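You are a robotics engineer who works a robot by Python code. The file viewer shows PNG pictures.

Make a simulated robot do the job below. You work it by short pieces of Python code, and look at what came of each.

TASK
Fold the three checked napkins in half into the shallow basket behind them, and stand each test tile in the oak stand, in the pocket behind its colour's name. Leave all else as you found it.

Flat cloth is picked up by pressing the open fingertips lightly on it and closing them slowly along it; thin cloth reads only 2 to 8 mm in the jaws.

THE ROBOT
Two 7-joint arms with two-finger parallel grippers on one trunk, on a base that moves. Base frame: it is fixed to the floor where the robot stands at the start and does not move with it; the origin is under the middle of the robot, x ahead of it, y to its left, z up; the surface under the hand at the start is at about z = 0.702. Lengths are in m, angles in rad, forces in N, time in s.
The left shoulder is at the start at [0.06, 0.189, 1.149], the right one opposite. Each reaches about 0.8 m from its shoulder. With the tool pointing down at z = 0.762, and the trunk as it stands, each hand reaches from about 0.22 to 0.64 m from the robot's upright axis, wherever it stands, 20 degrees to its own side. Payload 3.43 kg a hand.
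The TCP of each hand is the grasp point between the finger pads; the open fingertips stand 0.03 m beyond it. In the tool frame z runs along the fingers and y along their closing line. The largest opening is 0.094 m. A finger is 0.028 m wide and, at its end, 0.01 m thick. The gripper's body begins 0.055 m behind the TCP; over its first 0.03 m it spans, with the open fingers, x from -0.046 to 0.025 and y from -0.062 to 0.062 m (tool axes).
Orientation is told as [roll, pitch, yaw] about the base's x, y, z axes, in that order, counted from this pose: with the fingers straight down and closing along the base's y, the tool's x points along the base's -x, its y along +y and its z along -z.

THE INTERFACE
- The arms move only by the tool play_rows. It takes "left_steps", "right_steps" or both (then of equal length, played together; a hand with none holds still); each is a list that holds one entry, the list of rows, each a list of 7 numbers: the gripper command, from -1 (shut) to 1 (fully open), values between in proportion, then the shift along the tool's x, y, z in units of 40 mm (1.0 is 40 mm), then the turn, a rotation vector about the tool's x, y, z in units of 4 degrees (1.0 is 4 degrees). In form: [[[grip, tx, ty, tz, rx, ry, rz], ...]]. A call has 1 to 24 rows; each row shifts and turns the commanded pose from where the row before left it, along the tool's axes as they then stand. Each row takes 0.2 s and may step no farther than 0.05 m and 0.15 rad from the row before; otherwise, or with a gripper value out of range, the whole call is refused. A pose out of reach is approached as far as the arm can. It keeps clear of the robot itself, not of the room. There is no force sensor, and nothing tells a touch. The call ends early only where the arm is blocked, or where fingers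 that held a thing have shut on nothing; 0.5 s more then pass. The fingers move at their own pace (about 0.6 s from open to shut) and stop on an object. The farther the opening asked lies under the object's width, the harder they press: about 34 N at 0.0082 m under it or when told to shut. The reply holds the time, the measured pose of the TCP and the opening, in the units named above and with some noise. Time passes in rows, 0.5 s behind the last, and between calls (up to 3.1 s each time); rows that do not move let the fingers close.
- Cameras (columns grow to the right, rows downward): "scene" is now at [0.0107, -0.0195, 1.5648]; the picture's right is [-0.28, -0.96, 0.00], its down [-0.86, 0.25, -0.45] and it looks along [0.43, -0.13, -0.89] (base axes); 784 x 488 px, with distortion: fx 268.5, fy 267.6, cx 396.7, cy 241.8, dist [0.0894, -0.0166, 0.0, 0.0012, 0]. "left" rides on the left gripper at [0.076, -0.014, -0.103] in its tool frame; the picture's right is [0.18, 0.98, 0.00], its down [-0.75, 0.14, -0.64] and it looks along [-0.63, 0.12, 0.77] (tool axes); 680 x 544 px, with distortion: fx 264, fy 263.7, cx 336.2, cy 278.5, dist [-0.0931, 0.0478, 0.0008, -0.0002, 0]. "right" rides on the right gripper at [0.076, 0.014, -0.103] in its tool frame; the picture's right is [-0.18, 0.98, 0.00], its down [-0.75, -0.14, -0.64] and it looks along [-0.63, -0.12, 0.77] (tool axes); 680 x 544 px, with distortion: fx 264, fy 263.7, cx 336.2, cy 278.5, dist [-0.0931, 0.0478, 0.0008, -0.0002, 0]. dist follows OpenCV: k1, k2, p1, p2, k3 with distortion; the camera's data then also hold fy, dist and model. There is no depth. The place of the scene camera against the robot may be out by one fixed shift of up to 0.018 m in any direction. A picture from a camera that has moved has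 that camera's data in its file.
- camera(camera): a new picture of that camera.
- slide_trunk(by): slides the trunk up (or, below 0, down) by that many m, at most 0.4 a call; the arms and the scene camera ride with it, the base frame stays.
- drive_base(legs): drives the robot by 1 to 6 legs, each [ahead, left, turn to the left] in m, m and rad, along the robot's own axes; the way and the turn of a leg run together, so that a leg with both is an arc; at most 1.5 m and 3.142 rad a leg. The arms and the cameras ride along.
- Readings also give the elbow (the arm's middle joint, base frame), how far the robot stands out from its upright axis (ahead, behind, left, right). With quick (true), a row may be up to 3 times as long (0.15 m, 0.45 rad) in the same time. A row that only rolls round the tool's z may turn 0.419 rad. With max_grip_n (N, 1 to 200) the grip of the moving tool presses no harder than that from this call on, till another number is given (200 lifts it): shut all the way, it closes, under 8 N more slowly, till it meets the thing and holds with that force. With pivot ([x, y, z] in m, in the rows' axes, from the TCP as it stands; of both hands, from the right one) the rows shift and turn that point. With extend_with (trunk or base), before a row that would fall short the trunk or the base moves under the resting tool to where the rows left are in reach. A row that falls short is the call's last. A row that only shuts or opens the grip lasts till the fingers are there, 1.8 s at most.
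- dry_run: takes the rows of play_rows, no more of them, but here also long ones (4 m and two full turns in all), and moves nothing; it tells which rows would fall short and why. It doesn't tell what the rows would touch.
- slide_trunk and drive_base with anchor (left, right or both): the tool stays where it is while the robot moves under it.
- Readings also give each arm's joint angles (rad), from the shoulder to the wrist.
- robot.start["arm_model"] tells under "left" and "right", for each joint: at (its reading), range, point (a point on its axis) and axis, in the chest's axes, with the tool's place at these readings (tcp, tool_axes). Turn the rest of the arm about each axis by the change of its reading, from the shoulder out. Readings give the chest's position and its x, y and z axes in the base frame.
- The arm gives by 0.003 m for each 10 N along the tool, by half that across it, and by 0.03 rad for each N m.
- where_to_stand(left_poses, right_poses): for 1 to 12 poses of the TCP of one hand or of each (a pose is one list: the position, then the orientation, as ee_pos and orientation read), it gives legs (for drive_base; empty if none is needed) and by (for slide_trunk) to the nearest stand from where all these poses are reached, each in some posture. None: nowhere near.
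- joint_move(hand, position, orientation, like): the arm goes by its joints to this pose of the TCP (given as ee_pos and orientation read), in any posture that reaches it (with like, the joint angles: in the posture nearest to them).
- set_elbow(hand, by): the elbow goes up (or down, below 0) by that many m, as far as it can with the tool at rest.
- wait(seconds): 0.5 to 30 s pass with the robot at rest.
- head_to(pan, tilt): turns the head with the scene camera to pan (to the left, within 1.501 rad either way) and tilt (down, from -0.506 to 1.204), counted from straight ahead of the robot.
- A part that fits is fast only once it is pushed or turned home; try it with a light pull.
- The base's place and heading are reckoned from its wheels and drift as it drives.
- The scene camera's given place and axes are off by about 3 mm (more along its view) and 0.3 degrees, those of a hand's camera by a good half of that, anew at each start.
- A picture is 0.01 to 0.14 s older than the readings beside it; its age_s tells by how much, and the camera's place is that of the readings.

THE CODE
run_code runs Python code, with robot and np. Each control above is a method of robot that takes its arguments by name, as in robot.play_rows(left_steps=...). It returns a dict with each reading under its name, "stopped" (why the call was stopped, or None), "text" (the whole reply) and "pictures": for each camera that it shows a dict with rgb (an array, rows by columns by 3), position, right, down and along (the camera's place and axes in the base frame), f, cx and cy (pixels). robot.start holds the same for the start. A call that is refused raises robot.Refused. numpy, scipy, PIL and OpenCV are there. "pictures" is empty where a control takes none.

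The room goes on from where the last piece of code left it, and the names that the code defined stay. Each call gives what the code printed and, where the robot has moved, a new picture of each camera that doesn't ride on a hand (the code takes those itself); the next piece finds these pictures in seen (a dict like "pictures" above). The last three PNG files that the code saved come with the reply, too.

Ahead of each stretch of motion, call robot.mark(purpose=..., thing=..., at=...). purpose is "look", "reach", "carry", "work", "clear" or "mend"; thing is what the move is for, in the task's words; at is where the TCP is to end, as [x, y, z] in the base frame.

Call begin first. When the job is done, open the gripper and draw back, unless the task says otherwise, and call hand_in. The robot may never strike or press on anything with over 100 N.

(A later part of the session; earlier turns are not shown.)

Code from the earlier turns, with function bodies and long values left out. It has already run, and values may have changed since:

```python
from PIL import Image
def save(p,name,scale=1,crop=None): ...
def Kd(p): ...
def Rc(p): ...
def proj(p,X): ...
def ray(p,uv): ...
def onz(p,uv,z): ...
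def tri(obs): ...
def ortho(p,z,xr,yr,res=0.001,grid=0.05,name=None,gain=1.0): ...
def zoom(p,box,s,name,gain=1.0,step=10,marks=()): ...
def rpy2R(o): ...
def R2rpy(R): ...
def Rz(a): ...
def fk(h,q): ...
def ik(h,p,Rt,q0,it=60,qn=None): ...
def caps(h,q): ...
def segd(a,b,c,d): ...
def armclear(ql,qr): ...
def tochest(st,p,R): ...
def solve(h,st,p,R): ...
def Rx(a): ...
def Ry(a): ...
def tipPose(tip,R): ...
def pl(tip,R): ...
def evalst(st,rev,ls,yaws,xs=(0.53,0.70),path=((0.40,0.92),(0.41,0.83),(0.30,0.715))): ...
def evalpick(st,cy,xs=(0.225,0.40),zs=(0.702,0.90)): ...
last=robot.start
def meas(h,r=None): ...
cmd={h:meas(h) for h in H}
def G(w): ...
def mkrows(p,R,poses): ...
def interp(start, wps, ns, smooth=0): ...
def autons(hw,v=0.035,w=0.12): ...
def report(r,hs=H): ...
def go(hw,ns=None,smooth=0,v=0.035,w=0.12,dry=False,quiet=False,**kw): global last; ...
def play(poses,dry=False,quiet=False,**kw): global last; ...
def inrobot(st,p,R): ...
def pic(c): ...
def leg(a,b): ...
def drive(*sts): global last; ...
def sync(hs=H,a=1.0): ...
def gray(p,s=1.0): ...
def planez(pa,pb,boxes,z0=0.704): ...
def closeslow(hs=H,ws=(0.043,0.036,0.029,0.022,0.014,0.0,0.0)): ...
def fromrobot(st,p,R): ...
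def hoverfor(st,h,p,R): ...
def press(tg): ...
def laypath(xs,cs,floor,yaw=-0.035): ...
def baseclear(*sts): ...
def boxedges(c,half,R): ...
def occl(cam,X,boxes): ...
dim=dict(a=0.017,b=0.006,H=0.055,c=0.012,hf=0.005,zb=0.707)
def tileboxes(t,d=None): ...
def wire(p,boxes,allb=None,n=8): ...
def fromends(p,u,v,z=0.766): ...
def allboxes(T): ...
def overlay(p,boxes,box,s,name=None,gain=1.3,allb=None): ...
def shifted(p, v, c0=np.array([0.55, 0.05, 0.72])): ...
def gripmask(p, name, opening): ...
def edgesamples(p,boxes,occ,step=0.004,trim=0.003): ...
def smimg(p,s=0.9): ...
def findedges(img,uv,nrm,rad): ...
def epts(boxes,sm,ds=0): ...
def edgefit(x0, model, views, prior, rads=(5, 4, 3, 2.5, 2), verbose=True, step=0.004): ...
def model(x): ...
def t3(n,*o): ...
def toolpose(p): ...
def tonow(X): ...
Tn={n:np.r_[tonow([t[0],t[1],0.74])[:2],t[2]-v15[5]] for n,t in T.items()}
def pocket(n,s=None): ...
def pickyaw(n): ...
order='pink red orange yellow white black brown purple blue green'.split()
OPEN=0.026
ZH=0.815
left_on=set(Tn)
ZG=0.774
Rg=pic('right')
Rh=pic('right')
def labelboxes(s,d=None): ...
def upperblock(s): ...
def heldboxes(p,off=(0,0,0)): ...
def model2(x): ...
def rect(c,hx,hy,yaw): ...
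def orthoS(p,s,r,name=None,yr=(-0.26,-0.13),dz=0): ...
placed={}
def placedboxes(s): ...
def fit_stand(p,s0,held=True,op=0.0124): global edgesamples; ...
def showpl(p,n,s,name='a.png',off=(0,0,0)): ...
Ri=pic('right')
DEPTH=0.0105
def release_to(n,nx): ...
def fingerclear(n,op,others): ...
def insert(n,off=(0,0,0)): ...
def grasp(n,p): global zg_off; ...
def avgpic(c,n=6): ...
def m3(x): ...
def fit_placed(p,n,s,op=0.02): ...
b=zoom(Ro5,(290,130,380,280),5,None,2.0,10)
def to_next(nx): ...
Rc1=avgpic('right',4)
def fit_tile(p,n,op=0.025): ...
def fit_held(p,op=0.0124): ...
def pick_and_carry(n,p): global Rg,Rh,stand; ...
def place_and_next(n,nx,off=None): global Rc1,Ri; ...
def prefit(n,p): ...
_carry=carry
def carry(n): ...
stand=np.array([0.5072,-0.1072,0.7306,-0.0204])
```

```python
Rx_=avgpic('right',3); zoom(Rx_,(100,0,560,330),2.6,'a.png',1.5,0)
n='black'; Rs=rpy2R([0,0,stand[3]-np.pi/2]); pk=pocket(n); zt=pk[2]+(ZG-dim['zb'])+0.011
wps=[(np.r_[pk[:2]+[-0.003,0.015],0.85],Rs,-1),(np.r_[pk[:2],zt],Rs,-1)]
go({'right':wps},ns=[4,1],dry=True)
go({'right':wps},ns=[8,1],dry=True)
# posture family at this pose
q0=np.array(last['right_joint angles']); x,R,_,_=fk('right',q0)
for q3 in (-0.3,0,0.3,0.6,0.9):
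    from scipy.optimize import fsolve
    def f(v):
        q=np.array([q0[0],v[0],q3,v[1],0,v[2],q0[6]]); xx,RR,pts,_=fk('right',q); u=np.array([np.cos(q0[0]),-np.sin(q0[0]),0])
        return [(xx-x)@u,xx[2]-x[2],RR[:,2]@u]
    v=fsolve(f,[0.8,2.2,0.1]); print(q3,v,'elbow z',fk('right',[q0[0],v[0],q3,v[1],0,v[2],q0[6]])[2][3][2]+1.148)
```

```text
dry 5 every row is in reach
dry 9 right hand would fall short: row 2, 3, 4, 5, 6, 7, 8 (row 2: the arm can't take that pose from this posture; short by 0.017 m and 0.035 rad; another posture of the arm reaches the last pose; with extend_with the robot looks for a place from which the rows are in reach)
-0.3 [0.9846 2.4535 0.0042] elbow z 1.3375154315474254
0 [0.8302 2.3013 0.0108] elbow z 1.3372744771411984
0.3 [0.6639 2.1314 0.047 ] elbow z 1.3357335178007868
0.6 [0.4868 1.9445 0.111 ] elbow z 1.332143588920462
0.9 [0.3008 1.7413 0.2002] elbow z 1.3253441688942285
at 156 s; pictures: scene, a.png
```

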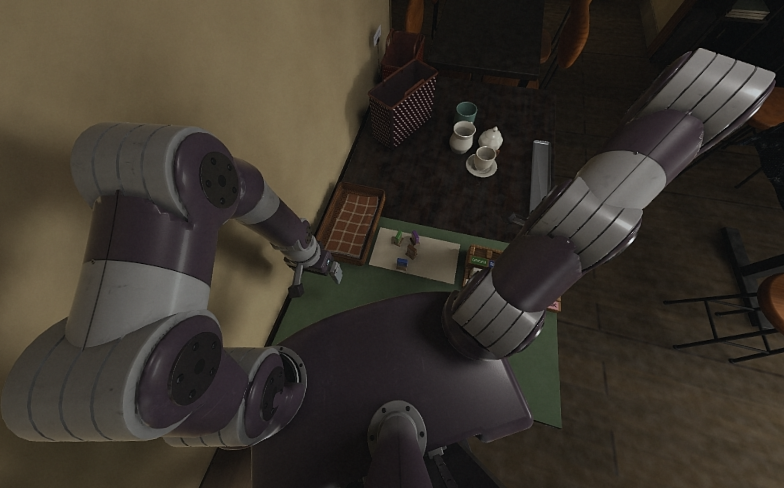

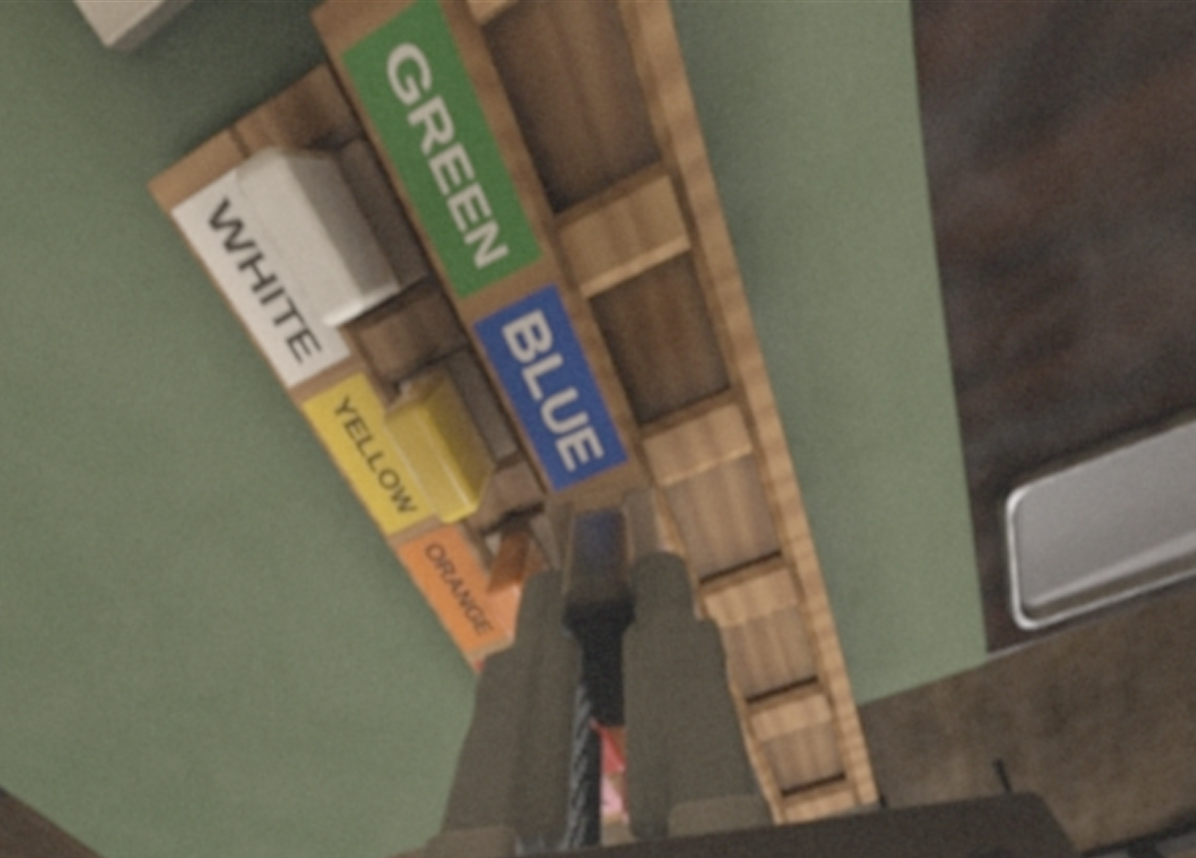

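```python
p,R=cmd['right']
cands={}
for name,wps,ns in (('direct',[(np.r_[pk[:2]+[-0.003,0.015],0.85],Rs,-1),(np.r_[pk[:2],zt],Rs,-1)],[4,1]),
   ('direct3',[(np.r_[pk[:2]+[-0.003,0.015],0.85],Rs,-1),(np.r_[pk[:2],zt],Rs,-1)],[3,1]),
   ('out',[(np.array([0.580,-0.217,0.853]),R,-1),(np.r_[pk[:2]+[0,0.015],0.848],Rs,-1),(np.r_[pk[:2],zt],Rs,-1)],[1,3,1]),
   ('out2',[(np.array([0.580,-0.217,0.853]),R,-1),(np.r_[pk[:2]+[0,0.015],0.848],Rs,-1),(np.r_[pk[:2],zt],Rs,-1)],[2,3,1]),
   ('out3',[(np.array([0.580,-0.217,0.853]),rpy2R([0,0,-1.7]),-1),(np.r_[pk[:2]+[0,0.015],0.848],Rs,-1),(np.r_[pk[:2],zt],Rs,-1)],[1,3,1])):
    print(name,end=' '); r=go({'right':wps},ns=ns,dry=True); cands[name]=(wps,ns,'every row' in r['text'])
```

```text
direct dry 5 right hand would fall short: row 1 (row 1: the arm can't take that pose from this posture; short by 0.027 m and 0.052 rad; another posture of the arm reaches the last pose; with extend_with the robot looks for a place from which the rows are in reach)
direct3 dry 4 every row is in reach
out dry 5 every row is in reach
out2 dry 6 every row is in reach
out3 dry 5 every row is in reach
at 156 s; pictures: scene
```

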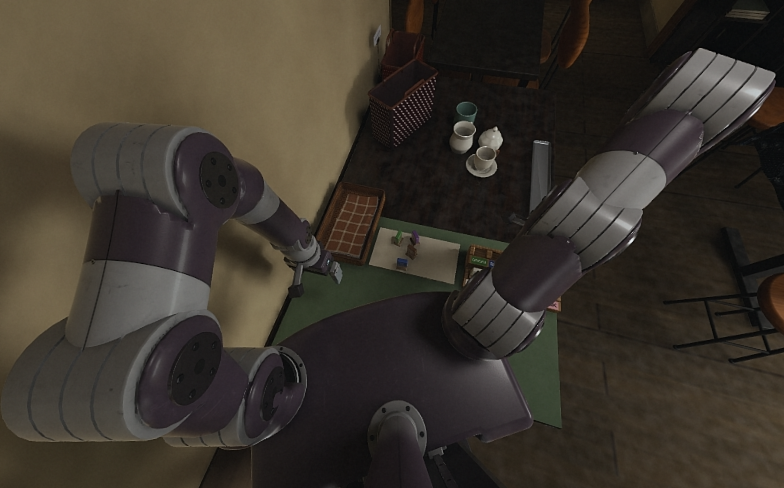

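```python
robot.mark(purpose='carry',thing='black test tile',at=[float(pk[0]),float(pk[1]),0.812])
wps,ns,_=cands['out']
r=go({'right':wps},ns=ns); print(last['right_joint angles'])
def look_pocket(n):
    global stand,Rh
    Rh=avgpic('right',4); s=fit_stand(Rh,stand); print('stand',s,'delta',s-stand,'held',fit_held(Rg),fit_held(Rh)); stand=s
    print('pocket - tcp',pocket(n)-toolpose(Rh)[0],last['right_joint angles'])
    a=zoom(Rg,(295,170,370,295),6,None,1.6,10);b=zoom(Rh,(295,170,370,295),6,None,1.8,10)
    c=zoom(Rh,(190,50,390,300),3,None,1.5,0,wire(Rh,labelboxes(stand)+heldboxes(Rh),labelboxes(stand)+heldboxes(Rh)+placedboxes(stand))+[rect(pocket(n),0.0175,0.021,stand[3])])
    Image.fromarray(np.hstack([a,b,c])).save('a.png')
look_pocket('black')
overlay(Rh,placedboxes(stand),(60,0,400,330),3.6,'b.png',1.5);
```

```text
right tcp [ 0.5725 -0.3333  0.833 ] rpy [ 0.007  0.    -1.59 ] open 0.0124 dp mm [-0.1 -0.7 -1.1] dR [-0.    -0.007  0.001]
t 157.9 base [0.1379, 0.084, 0.513] chest z 1.1482 stopped None
[1.295, 1.107, -0.195, 1.951, 0.016, 0.274, 0.796]
stand [ 0.5065 -0.1075  0.7295 -0.0201] delta [-0.0007 -0.0003 -0.0011  0.0003] held [-0.0008 -0.0003  0.0016] [ 0.0003 -0.0003  0.0006]
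pocket - tcp [-0.0004  0.0002 -0.0735] [1.295, 1.107, -0.195, 1.951, 0.016, 0.274, 0.796]
at 158 s; pictures: scene, a.png, b.png
```

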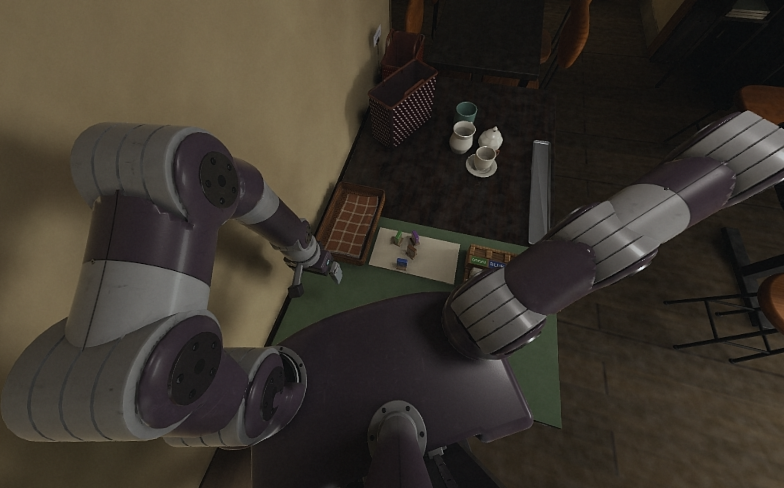

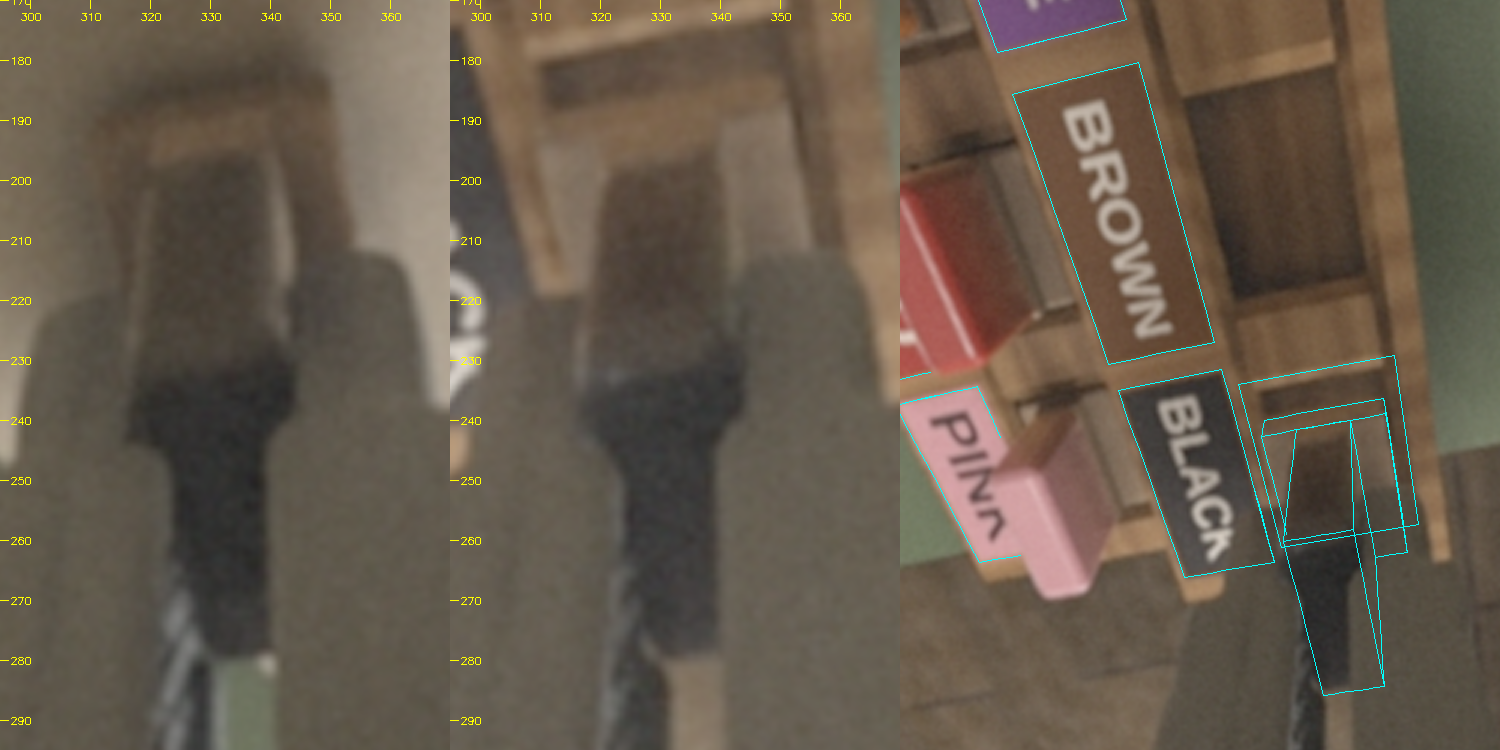

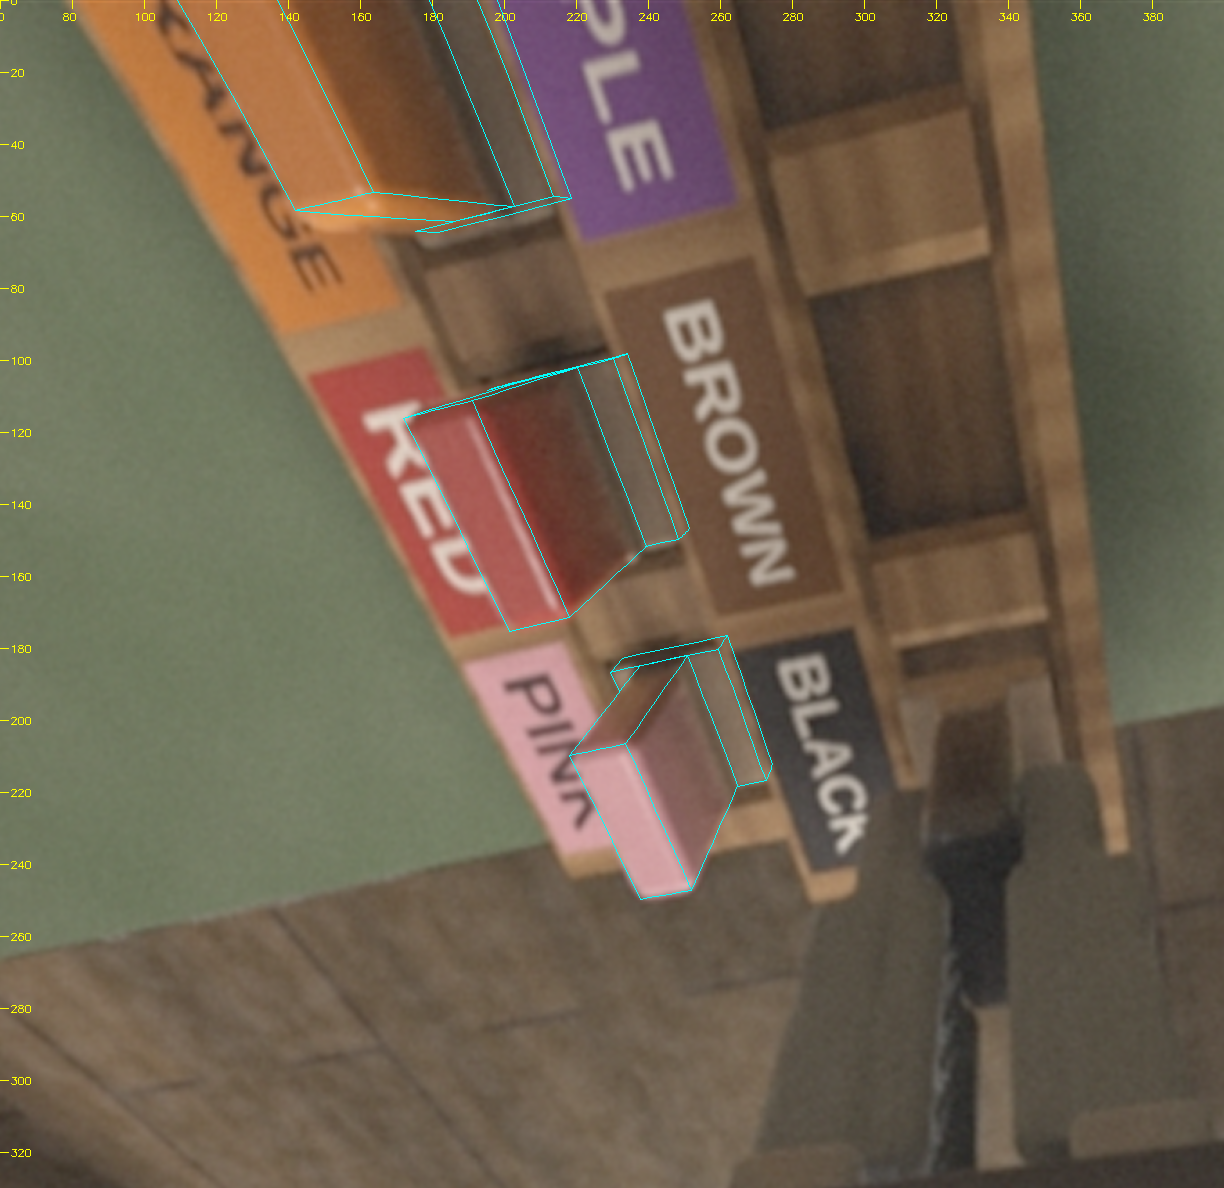

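```python
def q6at(r,z,q3,cz=1.148):
    def f(v):
        xx,RR,pts,_=fk('right',[0,v[0],q3,v[1],0,v[2],0]); return [xx[0]-0.058-r,xx[2]+cz-z,RR[0,2]]
    return fsolve(f,[0.8,2.2,0.1])[2]
for cz in (1.05,1.148,1.25):
  for q3 in (-0.2,0.4):
    print(cz,q3,[[round(q6at(r,z,q3,cz),2) for r in (0.27,0.30,0.33,0.36)] for z in (0.775,0.815,0.86)])
sh=np.array([0.1435,0.0811])+Rz(0.5156)[:2,:2]@[0.058,-0.189]; print(sh)
for n in order[5:]: print(n,np.linalg.norm(Tn[n][:2]-sh),np.linalg.norm(pocket(n)[:2]-sh))
```

```text
1.05 -0.2 [[np.float64(-0.05), np.float64(0.05), np.float64(0.14), np.float64(0.24)], [np.float64(0.07), np.float64(0.16), np.float64(0.24), np.float64(0.33)], [np.float64(0.23), np.float64(0.3), np.float64(0.38), np.float64(0.45)]]
1.05 0.4 [[np.float64(0.01), np.float64(0.11), np.float64(0.2), np.float64(0.29)], [np.float64(0.14), np.float64(0.22), np.float64(0.3), np.float64(0.39)], [np.float64(0.3), np.float64(0.37), np.float64(0.44), np.float64(0.51)]]
1.148 -0.2 [[np.float64(-0.25), np.float64(-0.14), np.float64(-0.03), np.float64(0.07)], [np.float64(-0.19), np.float64(-0.08), np.float64(0.02), np.float64(0.13)], [np.float64(-0.09), np.float64(0.01), np.float64(0.11), np.float64(0.21)]]
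1.148 0.4 [[np.float64(-0.19), np.float64(-0.08), np.float64(0.02), np.float64(0.13)], [np.float64(-0.13), np.float64(-0.02), np.float64(0.08), np.float64(0.18)], [np.float64(-0.02), np.float64(0.08), np.float64(0.17), np.float64(0.27)]]
1.25 -0.2 [[np.float64(-0.32), np.float64(-0.21), np.float64(-0.1), np.float64(0.02)], [np.float64(-0.31), np.float64(-0.2), np.float64(-0.09), np.float64(0.02)], [np.float64(-0.27), np.float64(-0.16), np.float64(-0.05), np.float64(0.06)]]
1.25 0.4 [[np.float64(-0.26), np.float64(-0.15), np.float64(-0.04), np.float64(0.07)], [np.float64(-0.25), np.float64(-0.14), np.float64(-0.03), np.float64(0.08)], [np.float64(-0.21), np.float64(-0.1), np.float64(0.0), np.float64(0.11)]]
[ 0.2871 -0.0547]
black 0.22791878051056186 0.3980589963712668
brown 0.29686753060293153 0.36205784581602973
purple 0.341864479177266 0.3316516287338084
blue 0.27079608526227344 0.30849914419108465
green 0.3602248047239394 0.29431724565759915
at 158 s; pictures: none, as the robot has not moved
```

```python
place_and_next('black',None)
wps=release_to('black',None)
r=go({'right':wps},ns=[1,2],quiet=True)
robot.mark(purpose='reach',thing='brown test tile',at=[float(Tn['brown'][0]),float(Tn['brown'][1]),ZG])
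b=last['robot x, y, heading']
r=drive((b[0]-0.10,b[1],b[2])); sync()
OPEN=0.024
def to_next(nx):
    p,R=cmd['right']; Rk=rpy2R([0,0,pickyaw(nx)]); xy=Tn[nx][:2]; u=xy-p[:2]; u/=np.linalg.norm(u)
    wps=[(np.r_[xy-0.015*u,0.828],Rk,G(OPEN)),(np.r_[xy,ZH],Rk,G(OPEN))]
    ns=autons({'right':wps},0.042,0.14); r=go({'right':wps},ns=ns,dry=True); assert 'every row' in r['text']
    return go({'right':wps},ns=ns)
to_next('brown')
Rc1=avgpic('right',4); print(last['right_joint angles'])
overlay(Rc1,[b for k in left_on for b in tileboxes(Tn[k])],(160,60,520,320),3.4,'b.png');
```

```text
right tcp [ 0.572  -0.3323  0.8136] rpy [-0.003  0.007 -1.59 ] open 0.0124 dp mm [-0.1  0.4  4.4] dR [0.007 0.003 0.001]
t 159.0 base [0.1379, 0.084, 0.513] chest z 1.1486 stopped None
foot below mouth: 8.1 mm
Traceback (most recent call last):
  File "code78", line 2, in <module>
    place_and_next('black',None)
    ~~~~~~~~~~~~~~^^^^^^^^^^^^^^
  File "code69", line 7, in place_and_next
    assert d>0.0085,'not seated'
           ^^^^^^^^
AssertionError: not seated
at 159 s; pictures: scene, r.png
```

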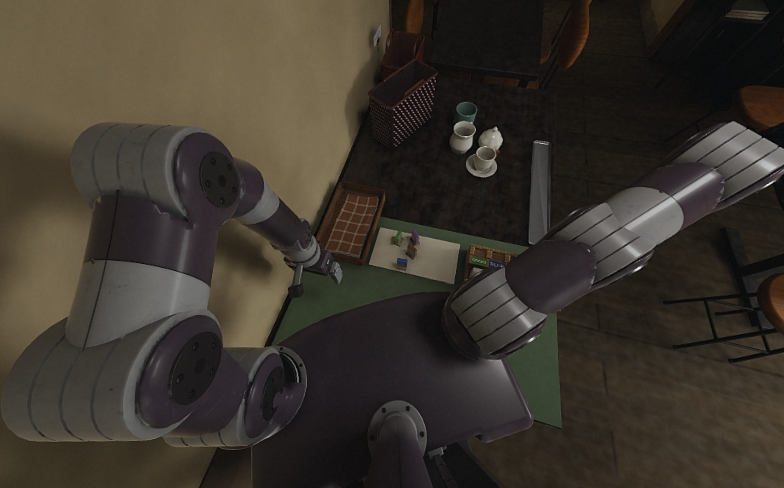

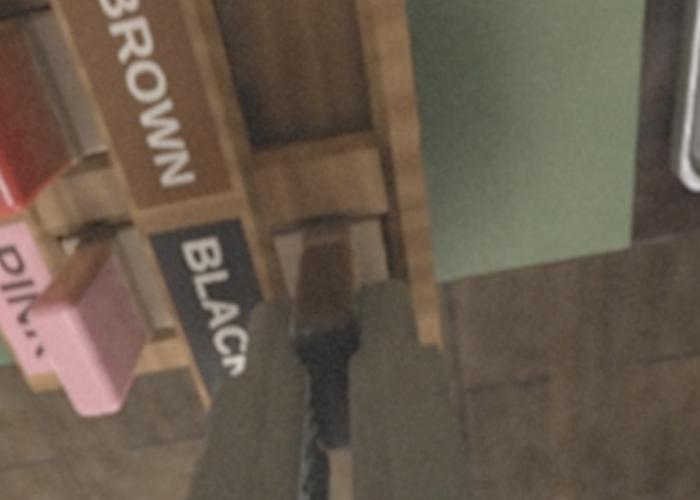

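```python
zoom(Ri,(220,150,390,300),6,'a.png',1.6,0)
p,R=cmd['right']; cmd_before=p.copy()
def release_to(n):
    p,R=cmd['right']; pm=meas('right')[0]; zup=pocket(n)[2]-DEPTH+dim['H']+0.03+0.018
    robot.mark(purpose='clear',thing=n+' test tile',at=[float(p[0]),float(p[1]),float(zup)])
    q=np.r_[p[:2],max(p[2],pm[2]-0.0005)]
    play({'right':[[q,R,G(0.020)]]},quiet=True); placed[n]=1
    return [(q+[0,0,0.012],R,G(0.020)),(np.r_[q[:2],zup],R,G(0.020))]
r=go({'right':release_to('black')},ns=[1,2],quiet=True)
Rk_=avgpic('right',3); overlay(Rk_,placedboxes(fit_stand(Rk_,stand,False,0.02)),(180,60,400,300),4,'c.png',1.5)
robot.mark(purpose='reach',thing='brown test tile',at=[float(Tn['brown'][0]),float(Tn['brown'][1]),ZG])
b=last['robot x, y, heading']
r=drive((b[0]-0.10,b[1],b[2])); sync()
OPEN=0.024
def to_next(nx,pre=()):
    p,R=cmd['right']; Rk=rpy2R([0,0,pickyaw(nx)]); xy=Tn[nx][:2]; u=xy-p[:2]; u/=np.linalg.norm(u)
    wps=list(pre)+[(np.r_[xy-0.015*u,0.828],Rk,G(OPEN)),(np.r_[xy,ZH],Rk,G(OPEN))]
    ns=autons({'right':wps},0.042,0.14); r=go({'right':wps},ns=ns,dry=True); assert 'every row' in r['text']
    return go({'right':wps},ns=ns)
to_next('brown')
Rc1=avgpic('right',4); print(last['right_joint angles'])
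overlay(Rc1,[b for k in left_on for b in tileboxes(Tn[k])],(160,60,520,320),3.4,'b.png');
```

```text
left tcp [0.26   0.3291 0.8896] rpy [ 0.003  0.005 -0.002] open 0.094 dp mm [ 1.7  0.  -0.4] dR [ 0.003  0.005 -0.006]
right tcp [ 0.4713 -0.3332  0.8521] rpy [-0.003  0.    -1.588] open 0.0204 dp mm [-1.8 -0.5  0.5] dR [ 0.     0.003 -0.001]
t 162.6 base [0.0372, 0.0822, 0.517] chest z 1.1481 stopped None
dry 12 every row is in reach
right tcp [0.5371 0.1056 0.8151] rpy [-0.003 -0.004 -2.018] open 0.0232 dp mm [ 0.1 -0.   0.1] dR [-0.002  0.004  0.003]
t 165.5 base [0.0372, 0.0822, 0.517] chest z 1.1483 stopped None
[0.089, 1.086, -0.079, 1.916, 0.0, 0.22, 2.445]
at 165 s; pictures: scene, a.png, c.png, b.png
```

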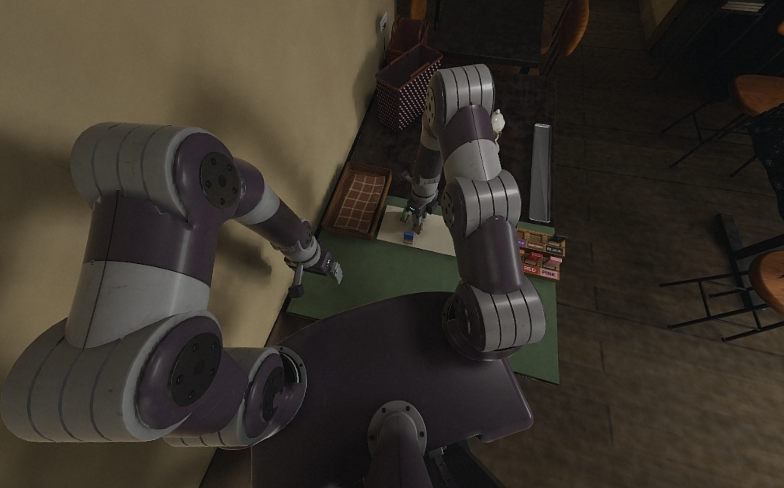

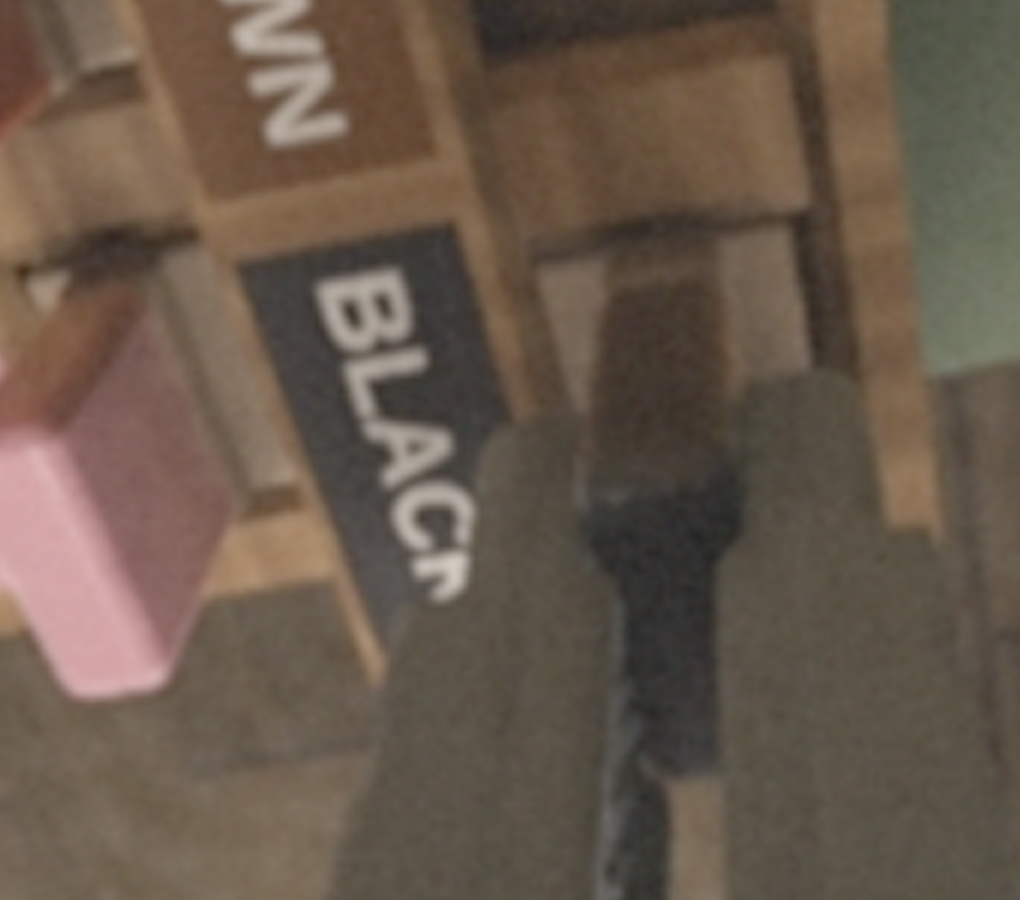

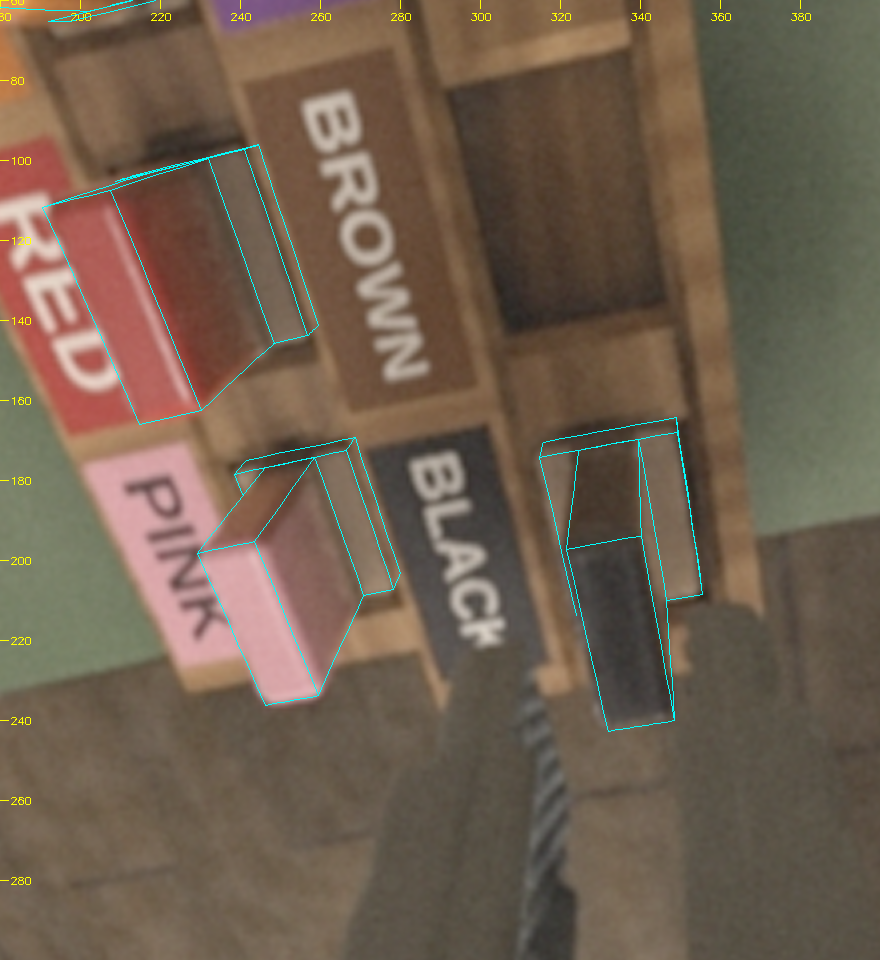

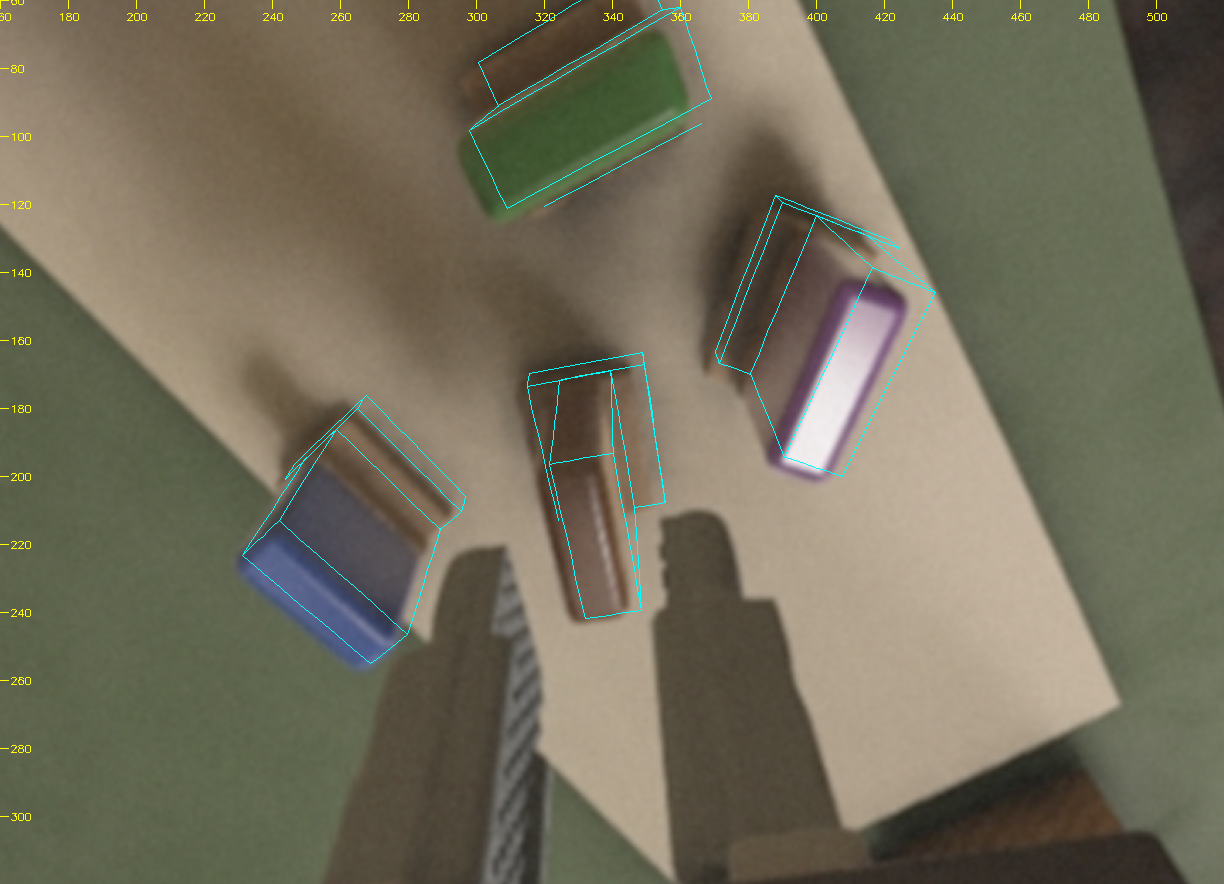

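```python
def fit_tile(p,n,op=0.025):
    global zfit
    ks=[k for k in left_on if np.linalg.norm(Tn[k][:2]-Tn[n][:2])<0.08]; i=ks.index(n)
    oth=[b for k in left_on if k not in ks for b in tileboxes(Tn[k])]+gripmask(p,'right',op)
    def m(x): return [[b for j,k in enumerate(ks) for b in tileboxes(Tn[k]+np.r_[x[:2],0]+x[3+3*j:6+3*j],dict(dim,zb=dim['zb']+x[2]))]],[p]
    x0=np.zeros(3+3*len(ks)); sg=np.r_[0.004,0.004,0.002,np.tile([0.0004,0.0004,0.008],len(ks))]
    x=edgefit(x0,m,[(p,oth)],lambda x:x/sg,rads=(6,4,3,2,1.5),verbose=False,step=0.002)
    d=np.r_[x[:2],0]+x[3+3*i:6+3*i]; print(n,'delta',d,'common',x[:3]); zfit=x[2]
    overlay(p,m(x)[0][0],(200,60,480,300),3.4,'b.png')
    for k in left_on:
        if k!=n: Tn[k]=Tn[k]+np.r_[x[:2],0]
    return Tn[n]+d
def pick_and_carry(n,p):
    global Rg
    grasp(n,p); Rg=avgpic('right',4); carry(n); look_pocket(n)
Tsave={k:v.copy() for k,v in Tn.items()}
t=fit_tile(Rc1,'brown'); Tn['brown']=t
```

```text
brown delta [-0.0033  0.0001 -0.0033] common [-0.0035 -0.0001 -0.0002]
at 165 s; pictures: b.png
```

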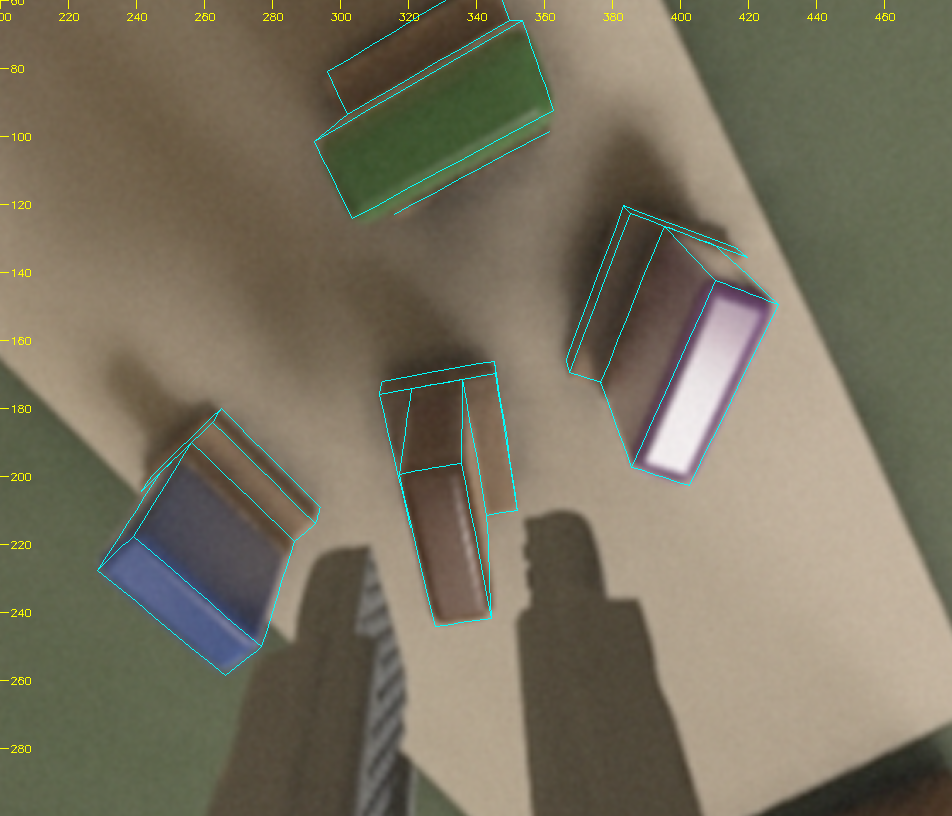

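```python
stand=stand+[-0.0015,0,0,0]
pick_and_carry('brown',Rc1)
```

```text
brown delta [ 0.     -0.     -0.0018] common [-0.0001 -0.0004 -0.    ]
right tcp [0.5333 0.1056 0.7739] rpy [ 0.002  0.002 -2.026] open 0.0124 dp mm [-0.4 -0.1 -0.1] dR [ 0.001 -0.003 -0.   ]
t 168.1 base [0.0372, 0.0822, 0.517] chest z 1.1483 stopped None
right tcp [ 0.5708 -0.2773  0.832 ] rpy [ 0.003  0.004 -1.592] open 0.0124 dp mm [-0.8 -0.4 -1.1] dR [ 0.004 -0.003 -0.001]
t 171.3 base [0.0372, 0.0822, 0.517] chest z 1.1484 stopped None
stand [ 0.5056 -0.1082  0.7288 -0.0184] delta [ 0.0007 -0.0007 -0.0007  0.0017] held [ 0.0001 -0.0006 -0.0002] [-0.0005 -0.0002  0.0007]
pocket - tcp [ 0.0017 -0.0004 -0.073 ] [1.044, 1.108, -0.063, 1.662, 0.01, 0.431, 1.054]
at 171 s; pictures: scene, b.png, a.png
```

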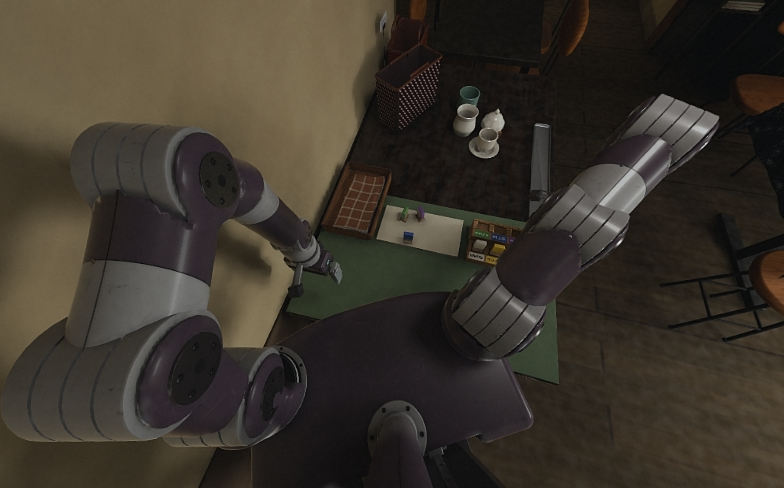

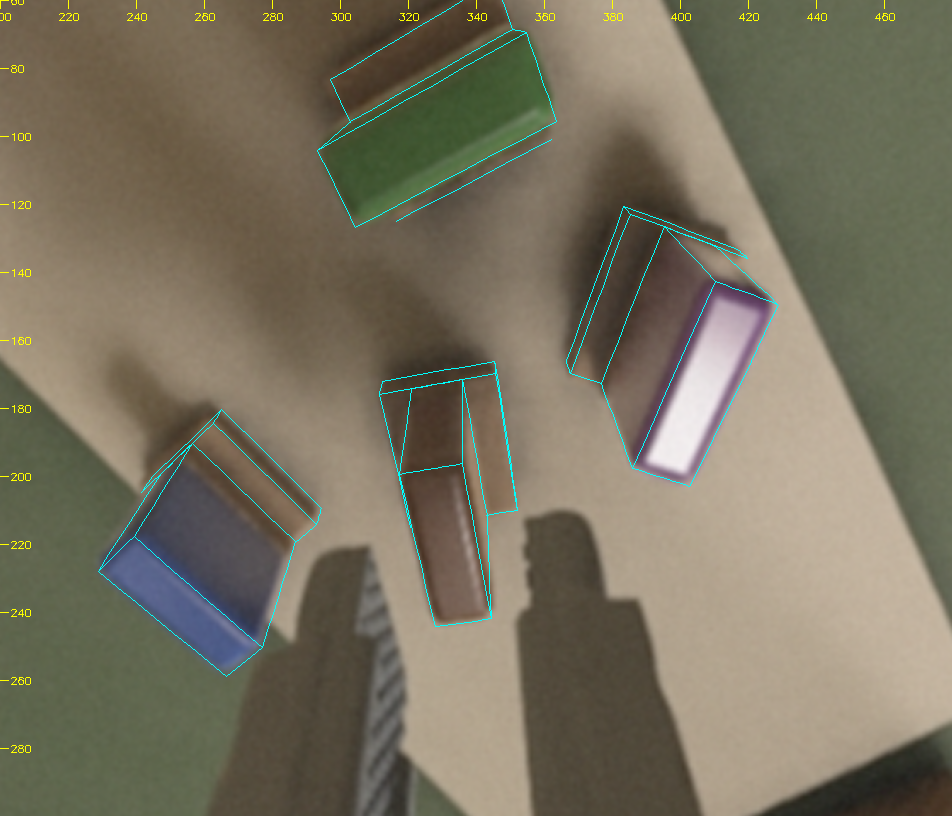

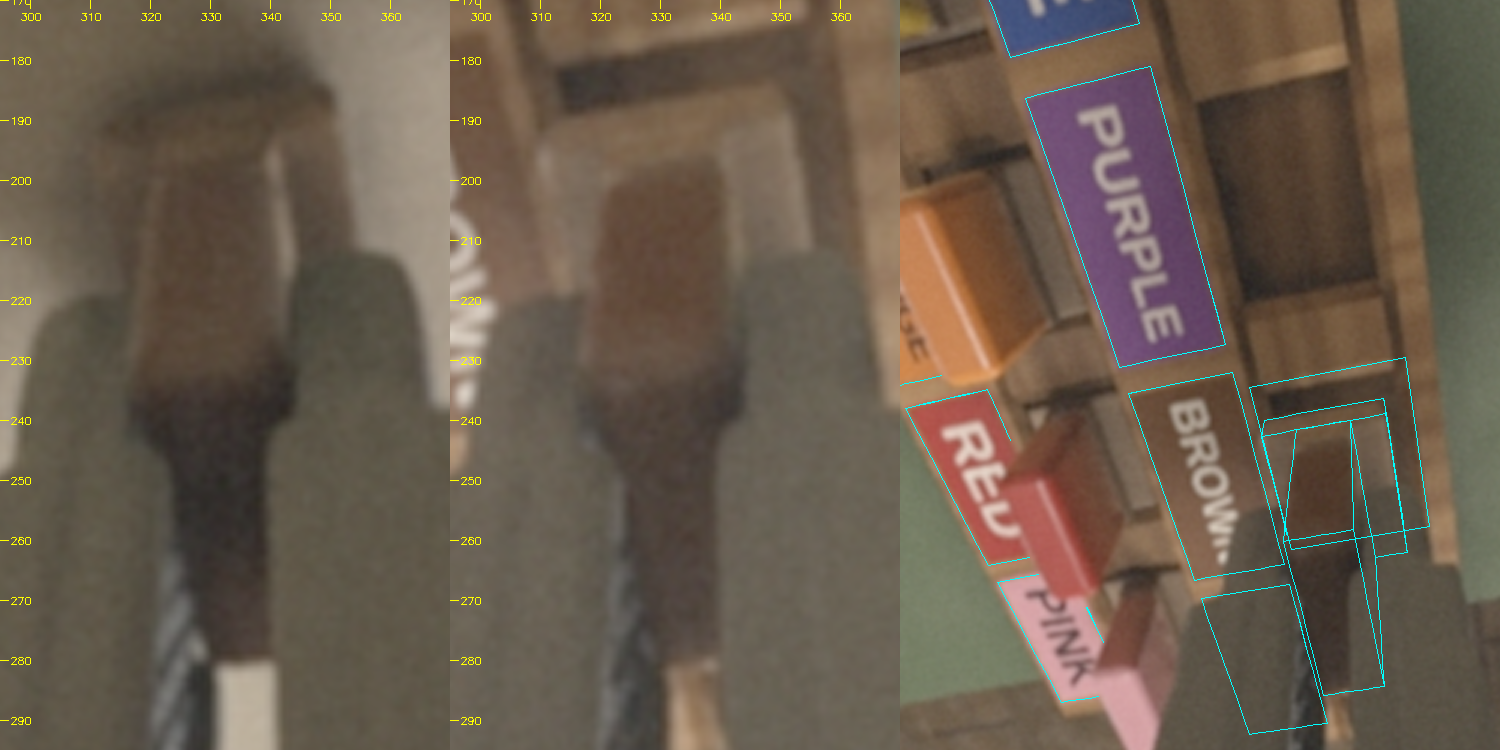

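```python
def pickyaw(n):
    y=Tn[n][2]-np.pi/2
    while y<-2.6: y+=np.pi
    return y
def place_and_next(n,nx):
    global Rc1,Ri
    off=np.clip((fit_held(Rg)+fit_held(Rh))/2,-0.002,0.002)*[0.7,0.6,0.7]+[0,0,zg_off]
    d=insert(n,off); Ri=avgpic('right',3); a=zoom(Ri,(200,100,480,300),2.5,None,1.6,0)
    Image.fromarray(a).save('r.png')
    assert d>0.008,'not seated'
    if nx is None: return
    pre=release_to(n); xy=Tn[nx][:2]; p=pre[-1][0]; u=xy-p[:2]; u/=np.linalg.norm(u)
    robot.mark(purpose='reach',thing=nx+' test tile',at=[float(xy[0]),float(xy[1]),ZG])
    to_next(nx,pre+[(p+np.r_[0.04*u,0.002],pre[-1][1],G(OPEN))]); Rc1=avgpic('right',4); print(last['right_joint angles'])
    b=overlay(Rc1,[b for k in left_on for b in tileboxes(Tn[k])],(200,100,480,300),2.5)
    Image.fromarray(np.hstack([a,b])).save('r.png')
print(pickyaw('purple'))
Rk=rpy2R([0,0,pickyaw('purple')-0.03])
r=go({'right':[(np.r_[Tn['purple'][:2],0.84],Rk,-1),(np.r_[Tn['purple'][:2],0.774],Rk,-1)]},ns=[10,2],dry=True)
assert 'every row' in r['text']
place_and_next('brown','purple')
```

```text
-2.5113399054850563
dry 12 every row is in reach
right tcp [ 0.5726 -0.2769  0.8138] rpy [ 0.005 -0.004 -1.592] open 0.0124 dp mm [-0.2  0.4  4.9] dR [-0.004 -0.005 -0.003]
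t 172.4 base [0.0372, 0.0822, 0.517] chest z 1.1486 stopped None
foot below mouth: 7.6 mm
Traceback (most recent call last):
  File "code82", line 22, in <module>
    place_and_next('brown','purple')
    ~~~~~~~~~~~~~~^^^^^^^^^^^^^^^^^^
  File "code82", line 11, in place_and_next
    assert d>0.008,'not seated'
           ^^^^^^^
AssertionError: not seated
at 172 s; pictures: scene, r.png
```

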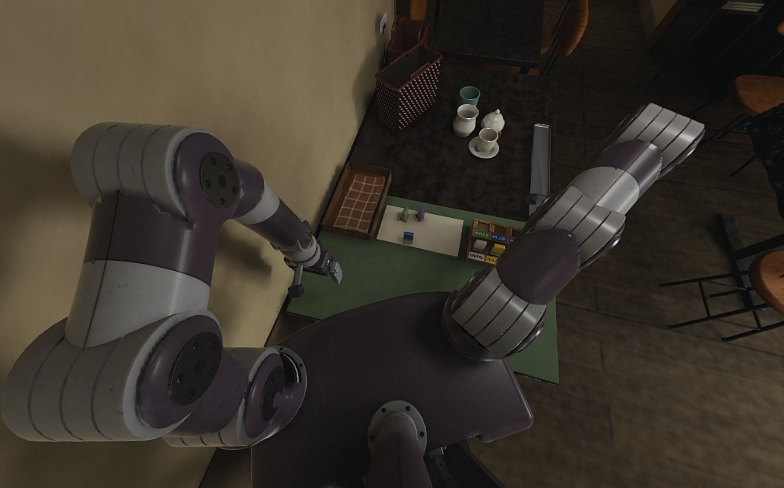

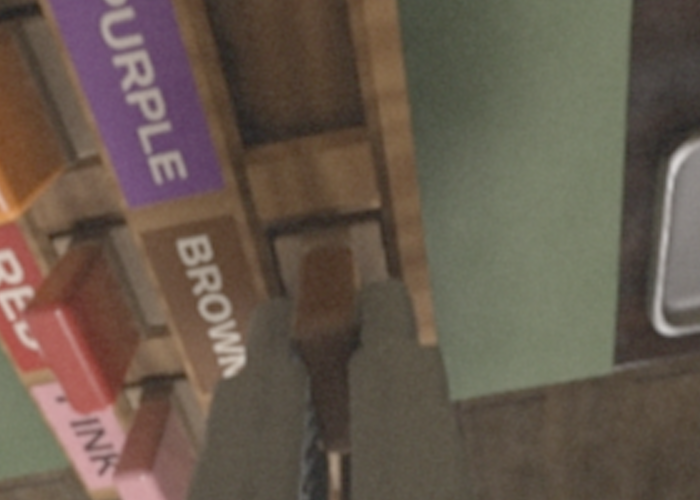

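```python
def insert(n,off=(0,0,0)):
    sync(['right']); Rs=rpy2R([0,0,stand[3]-np.pi/2]); pk=pocket(n)
    tcp=pk-Rs@(np.array([0,0,ZG-dim['zb']])+off); zs=0.8137
    r=go({'right':[(np.r_[tcp[:2],zs+0.012],Rs,-1),(np.r_[tcp[:2],zs+0.001],Rs,-1),(np.r_[tcp[:2],zs-0.003],Rs,-1)]},ns=[1,2,1])
    return meas('right')[0][2]-zs
def leave_and_next(n,nx):
    global Rc1
    pre=release_to(n); xy=Tn[nx][:2]; p=pre[-1][0]; u=xy-p[:2]; u/=np.linalg.norm(u)
    robot.mark(purpose='reach',thing=nx+' test tile',at=[float(xy[0]),float(xy[1]),ZG])
    to_next(nx,pre+[(p+np.r_[0.04*u,0.002],pre[-1][1],G(OPEN))]); Rc1=avgpic('right',4); print(last['right_joint angles'])
    Tn[nx]=fit_tile(Rc1,nx)
def place_and_next(n,nx):
    global Ri
    off=np.clip((fit_held(Rg)+fit_held(Rh))/2,-0.002,0.002)*[0.7,0.6,0]
    d=insert(n,off); Ri=avgpic('right',3); zoom(Ri,(220,130,420,300),4,'r.png',1.6,0); print('above seat mm',d*1000)
    assert d<0.002,'not seated'
    if nx: leave_and_next(n,nx)
leave_and_next('brown','purple')
```

```text
dry 12 every row is in reach
right tcp [0.5857 0.105  0.8149] rpy [ 0.003 -0.003 -2.508] open 0.0244 dp mm [-0.2  0.7 -0.1] dR [-0.004  0.001  0.003]
t 176.1 base [0.0372, 0.0822, 0.517] chest z 1.1483 stopped None
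[0.136, 1.086, 0.035, 1.651, -0.012, 0.372, 2.899]
purple delta [-0.0025  0.0018 -0.0026] common [-0.0023  0.0018 -0.0036]
at 176 s; pictures: scene, b.png
```

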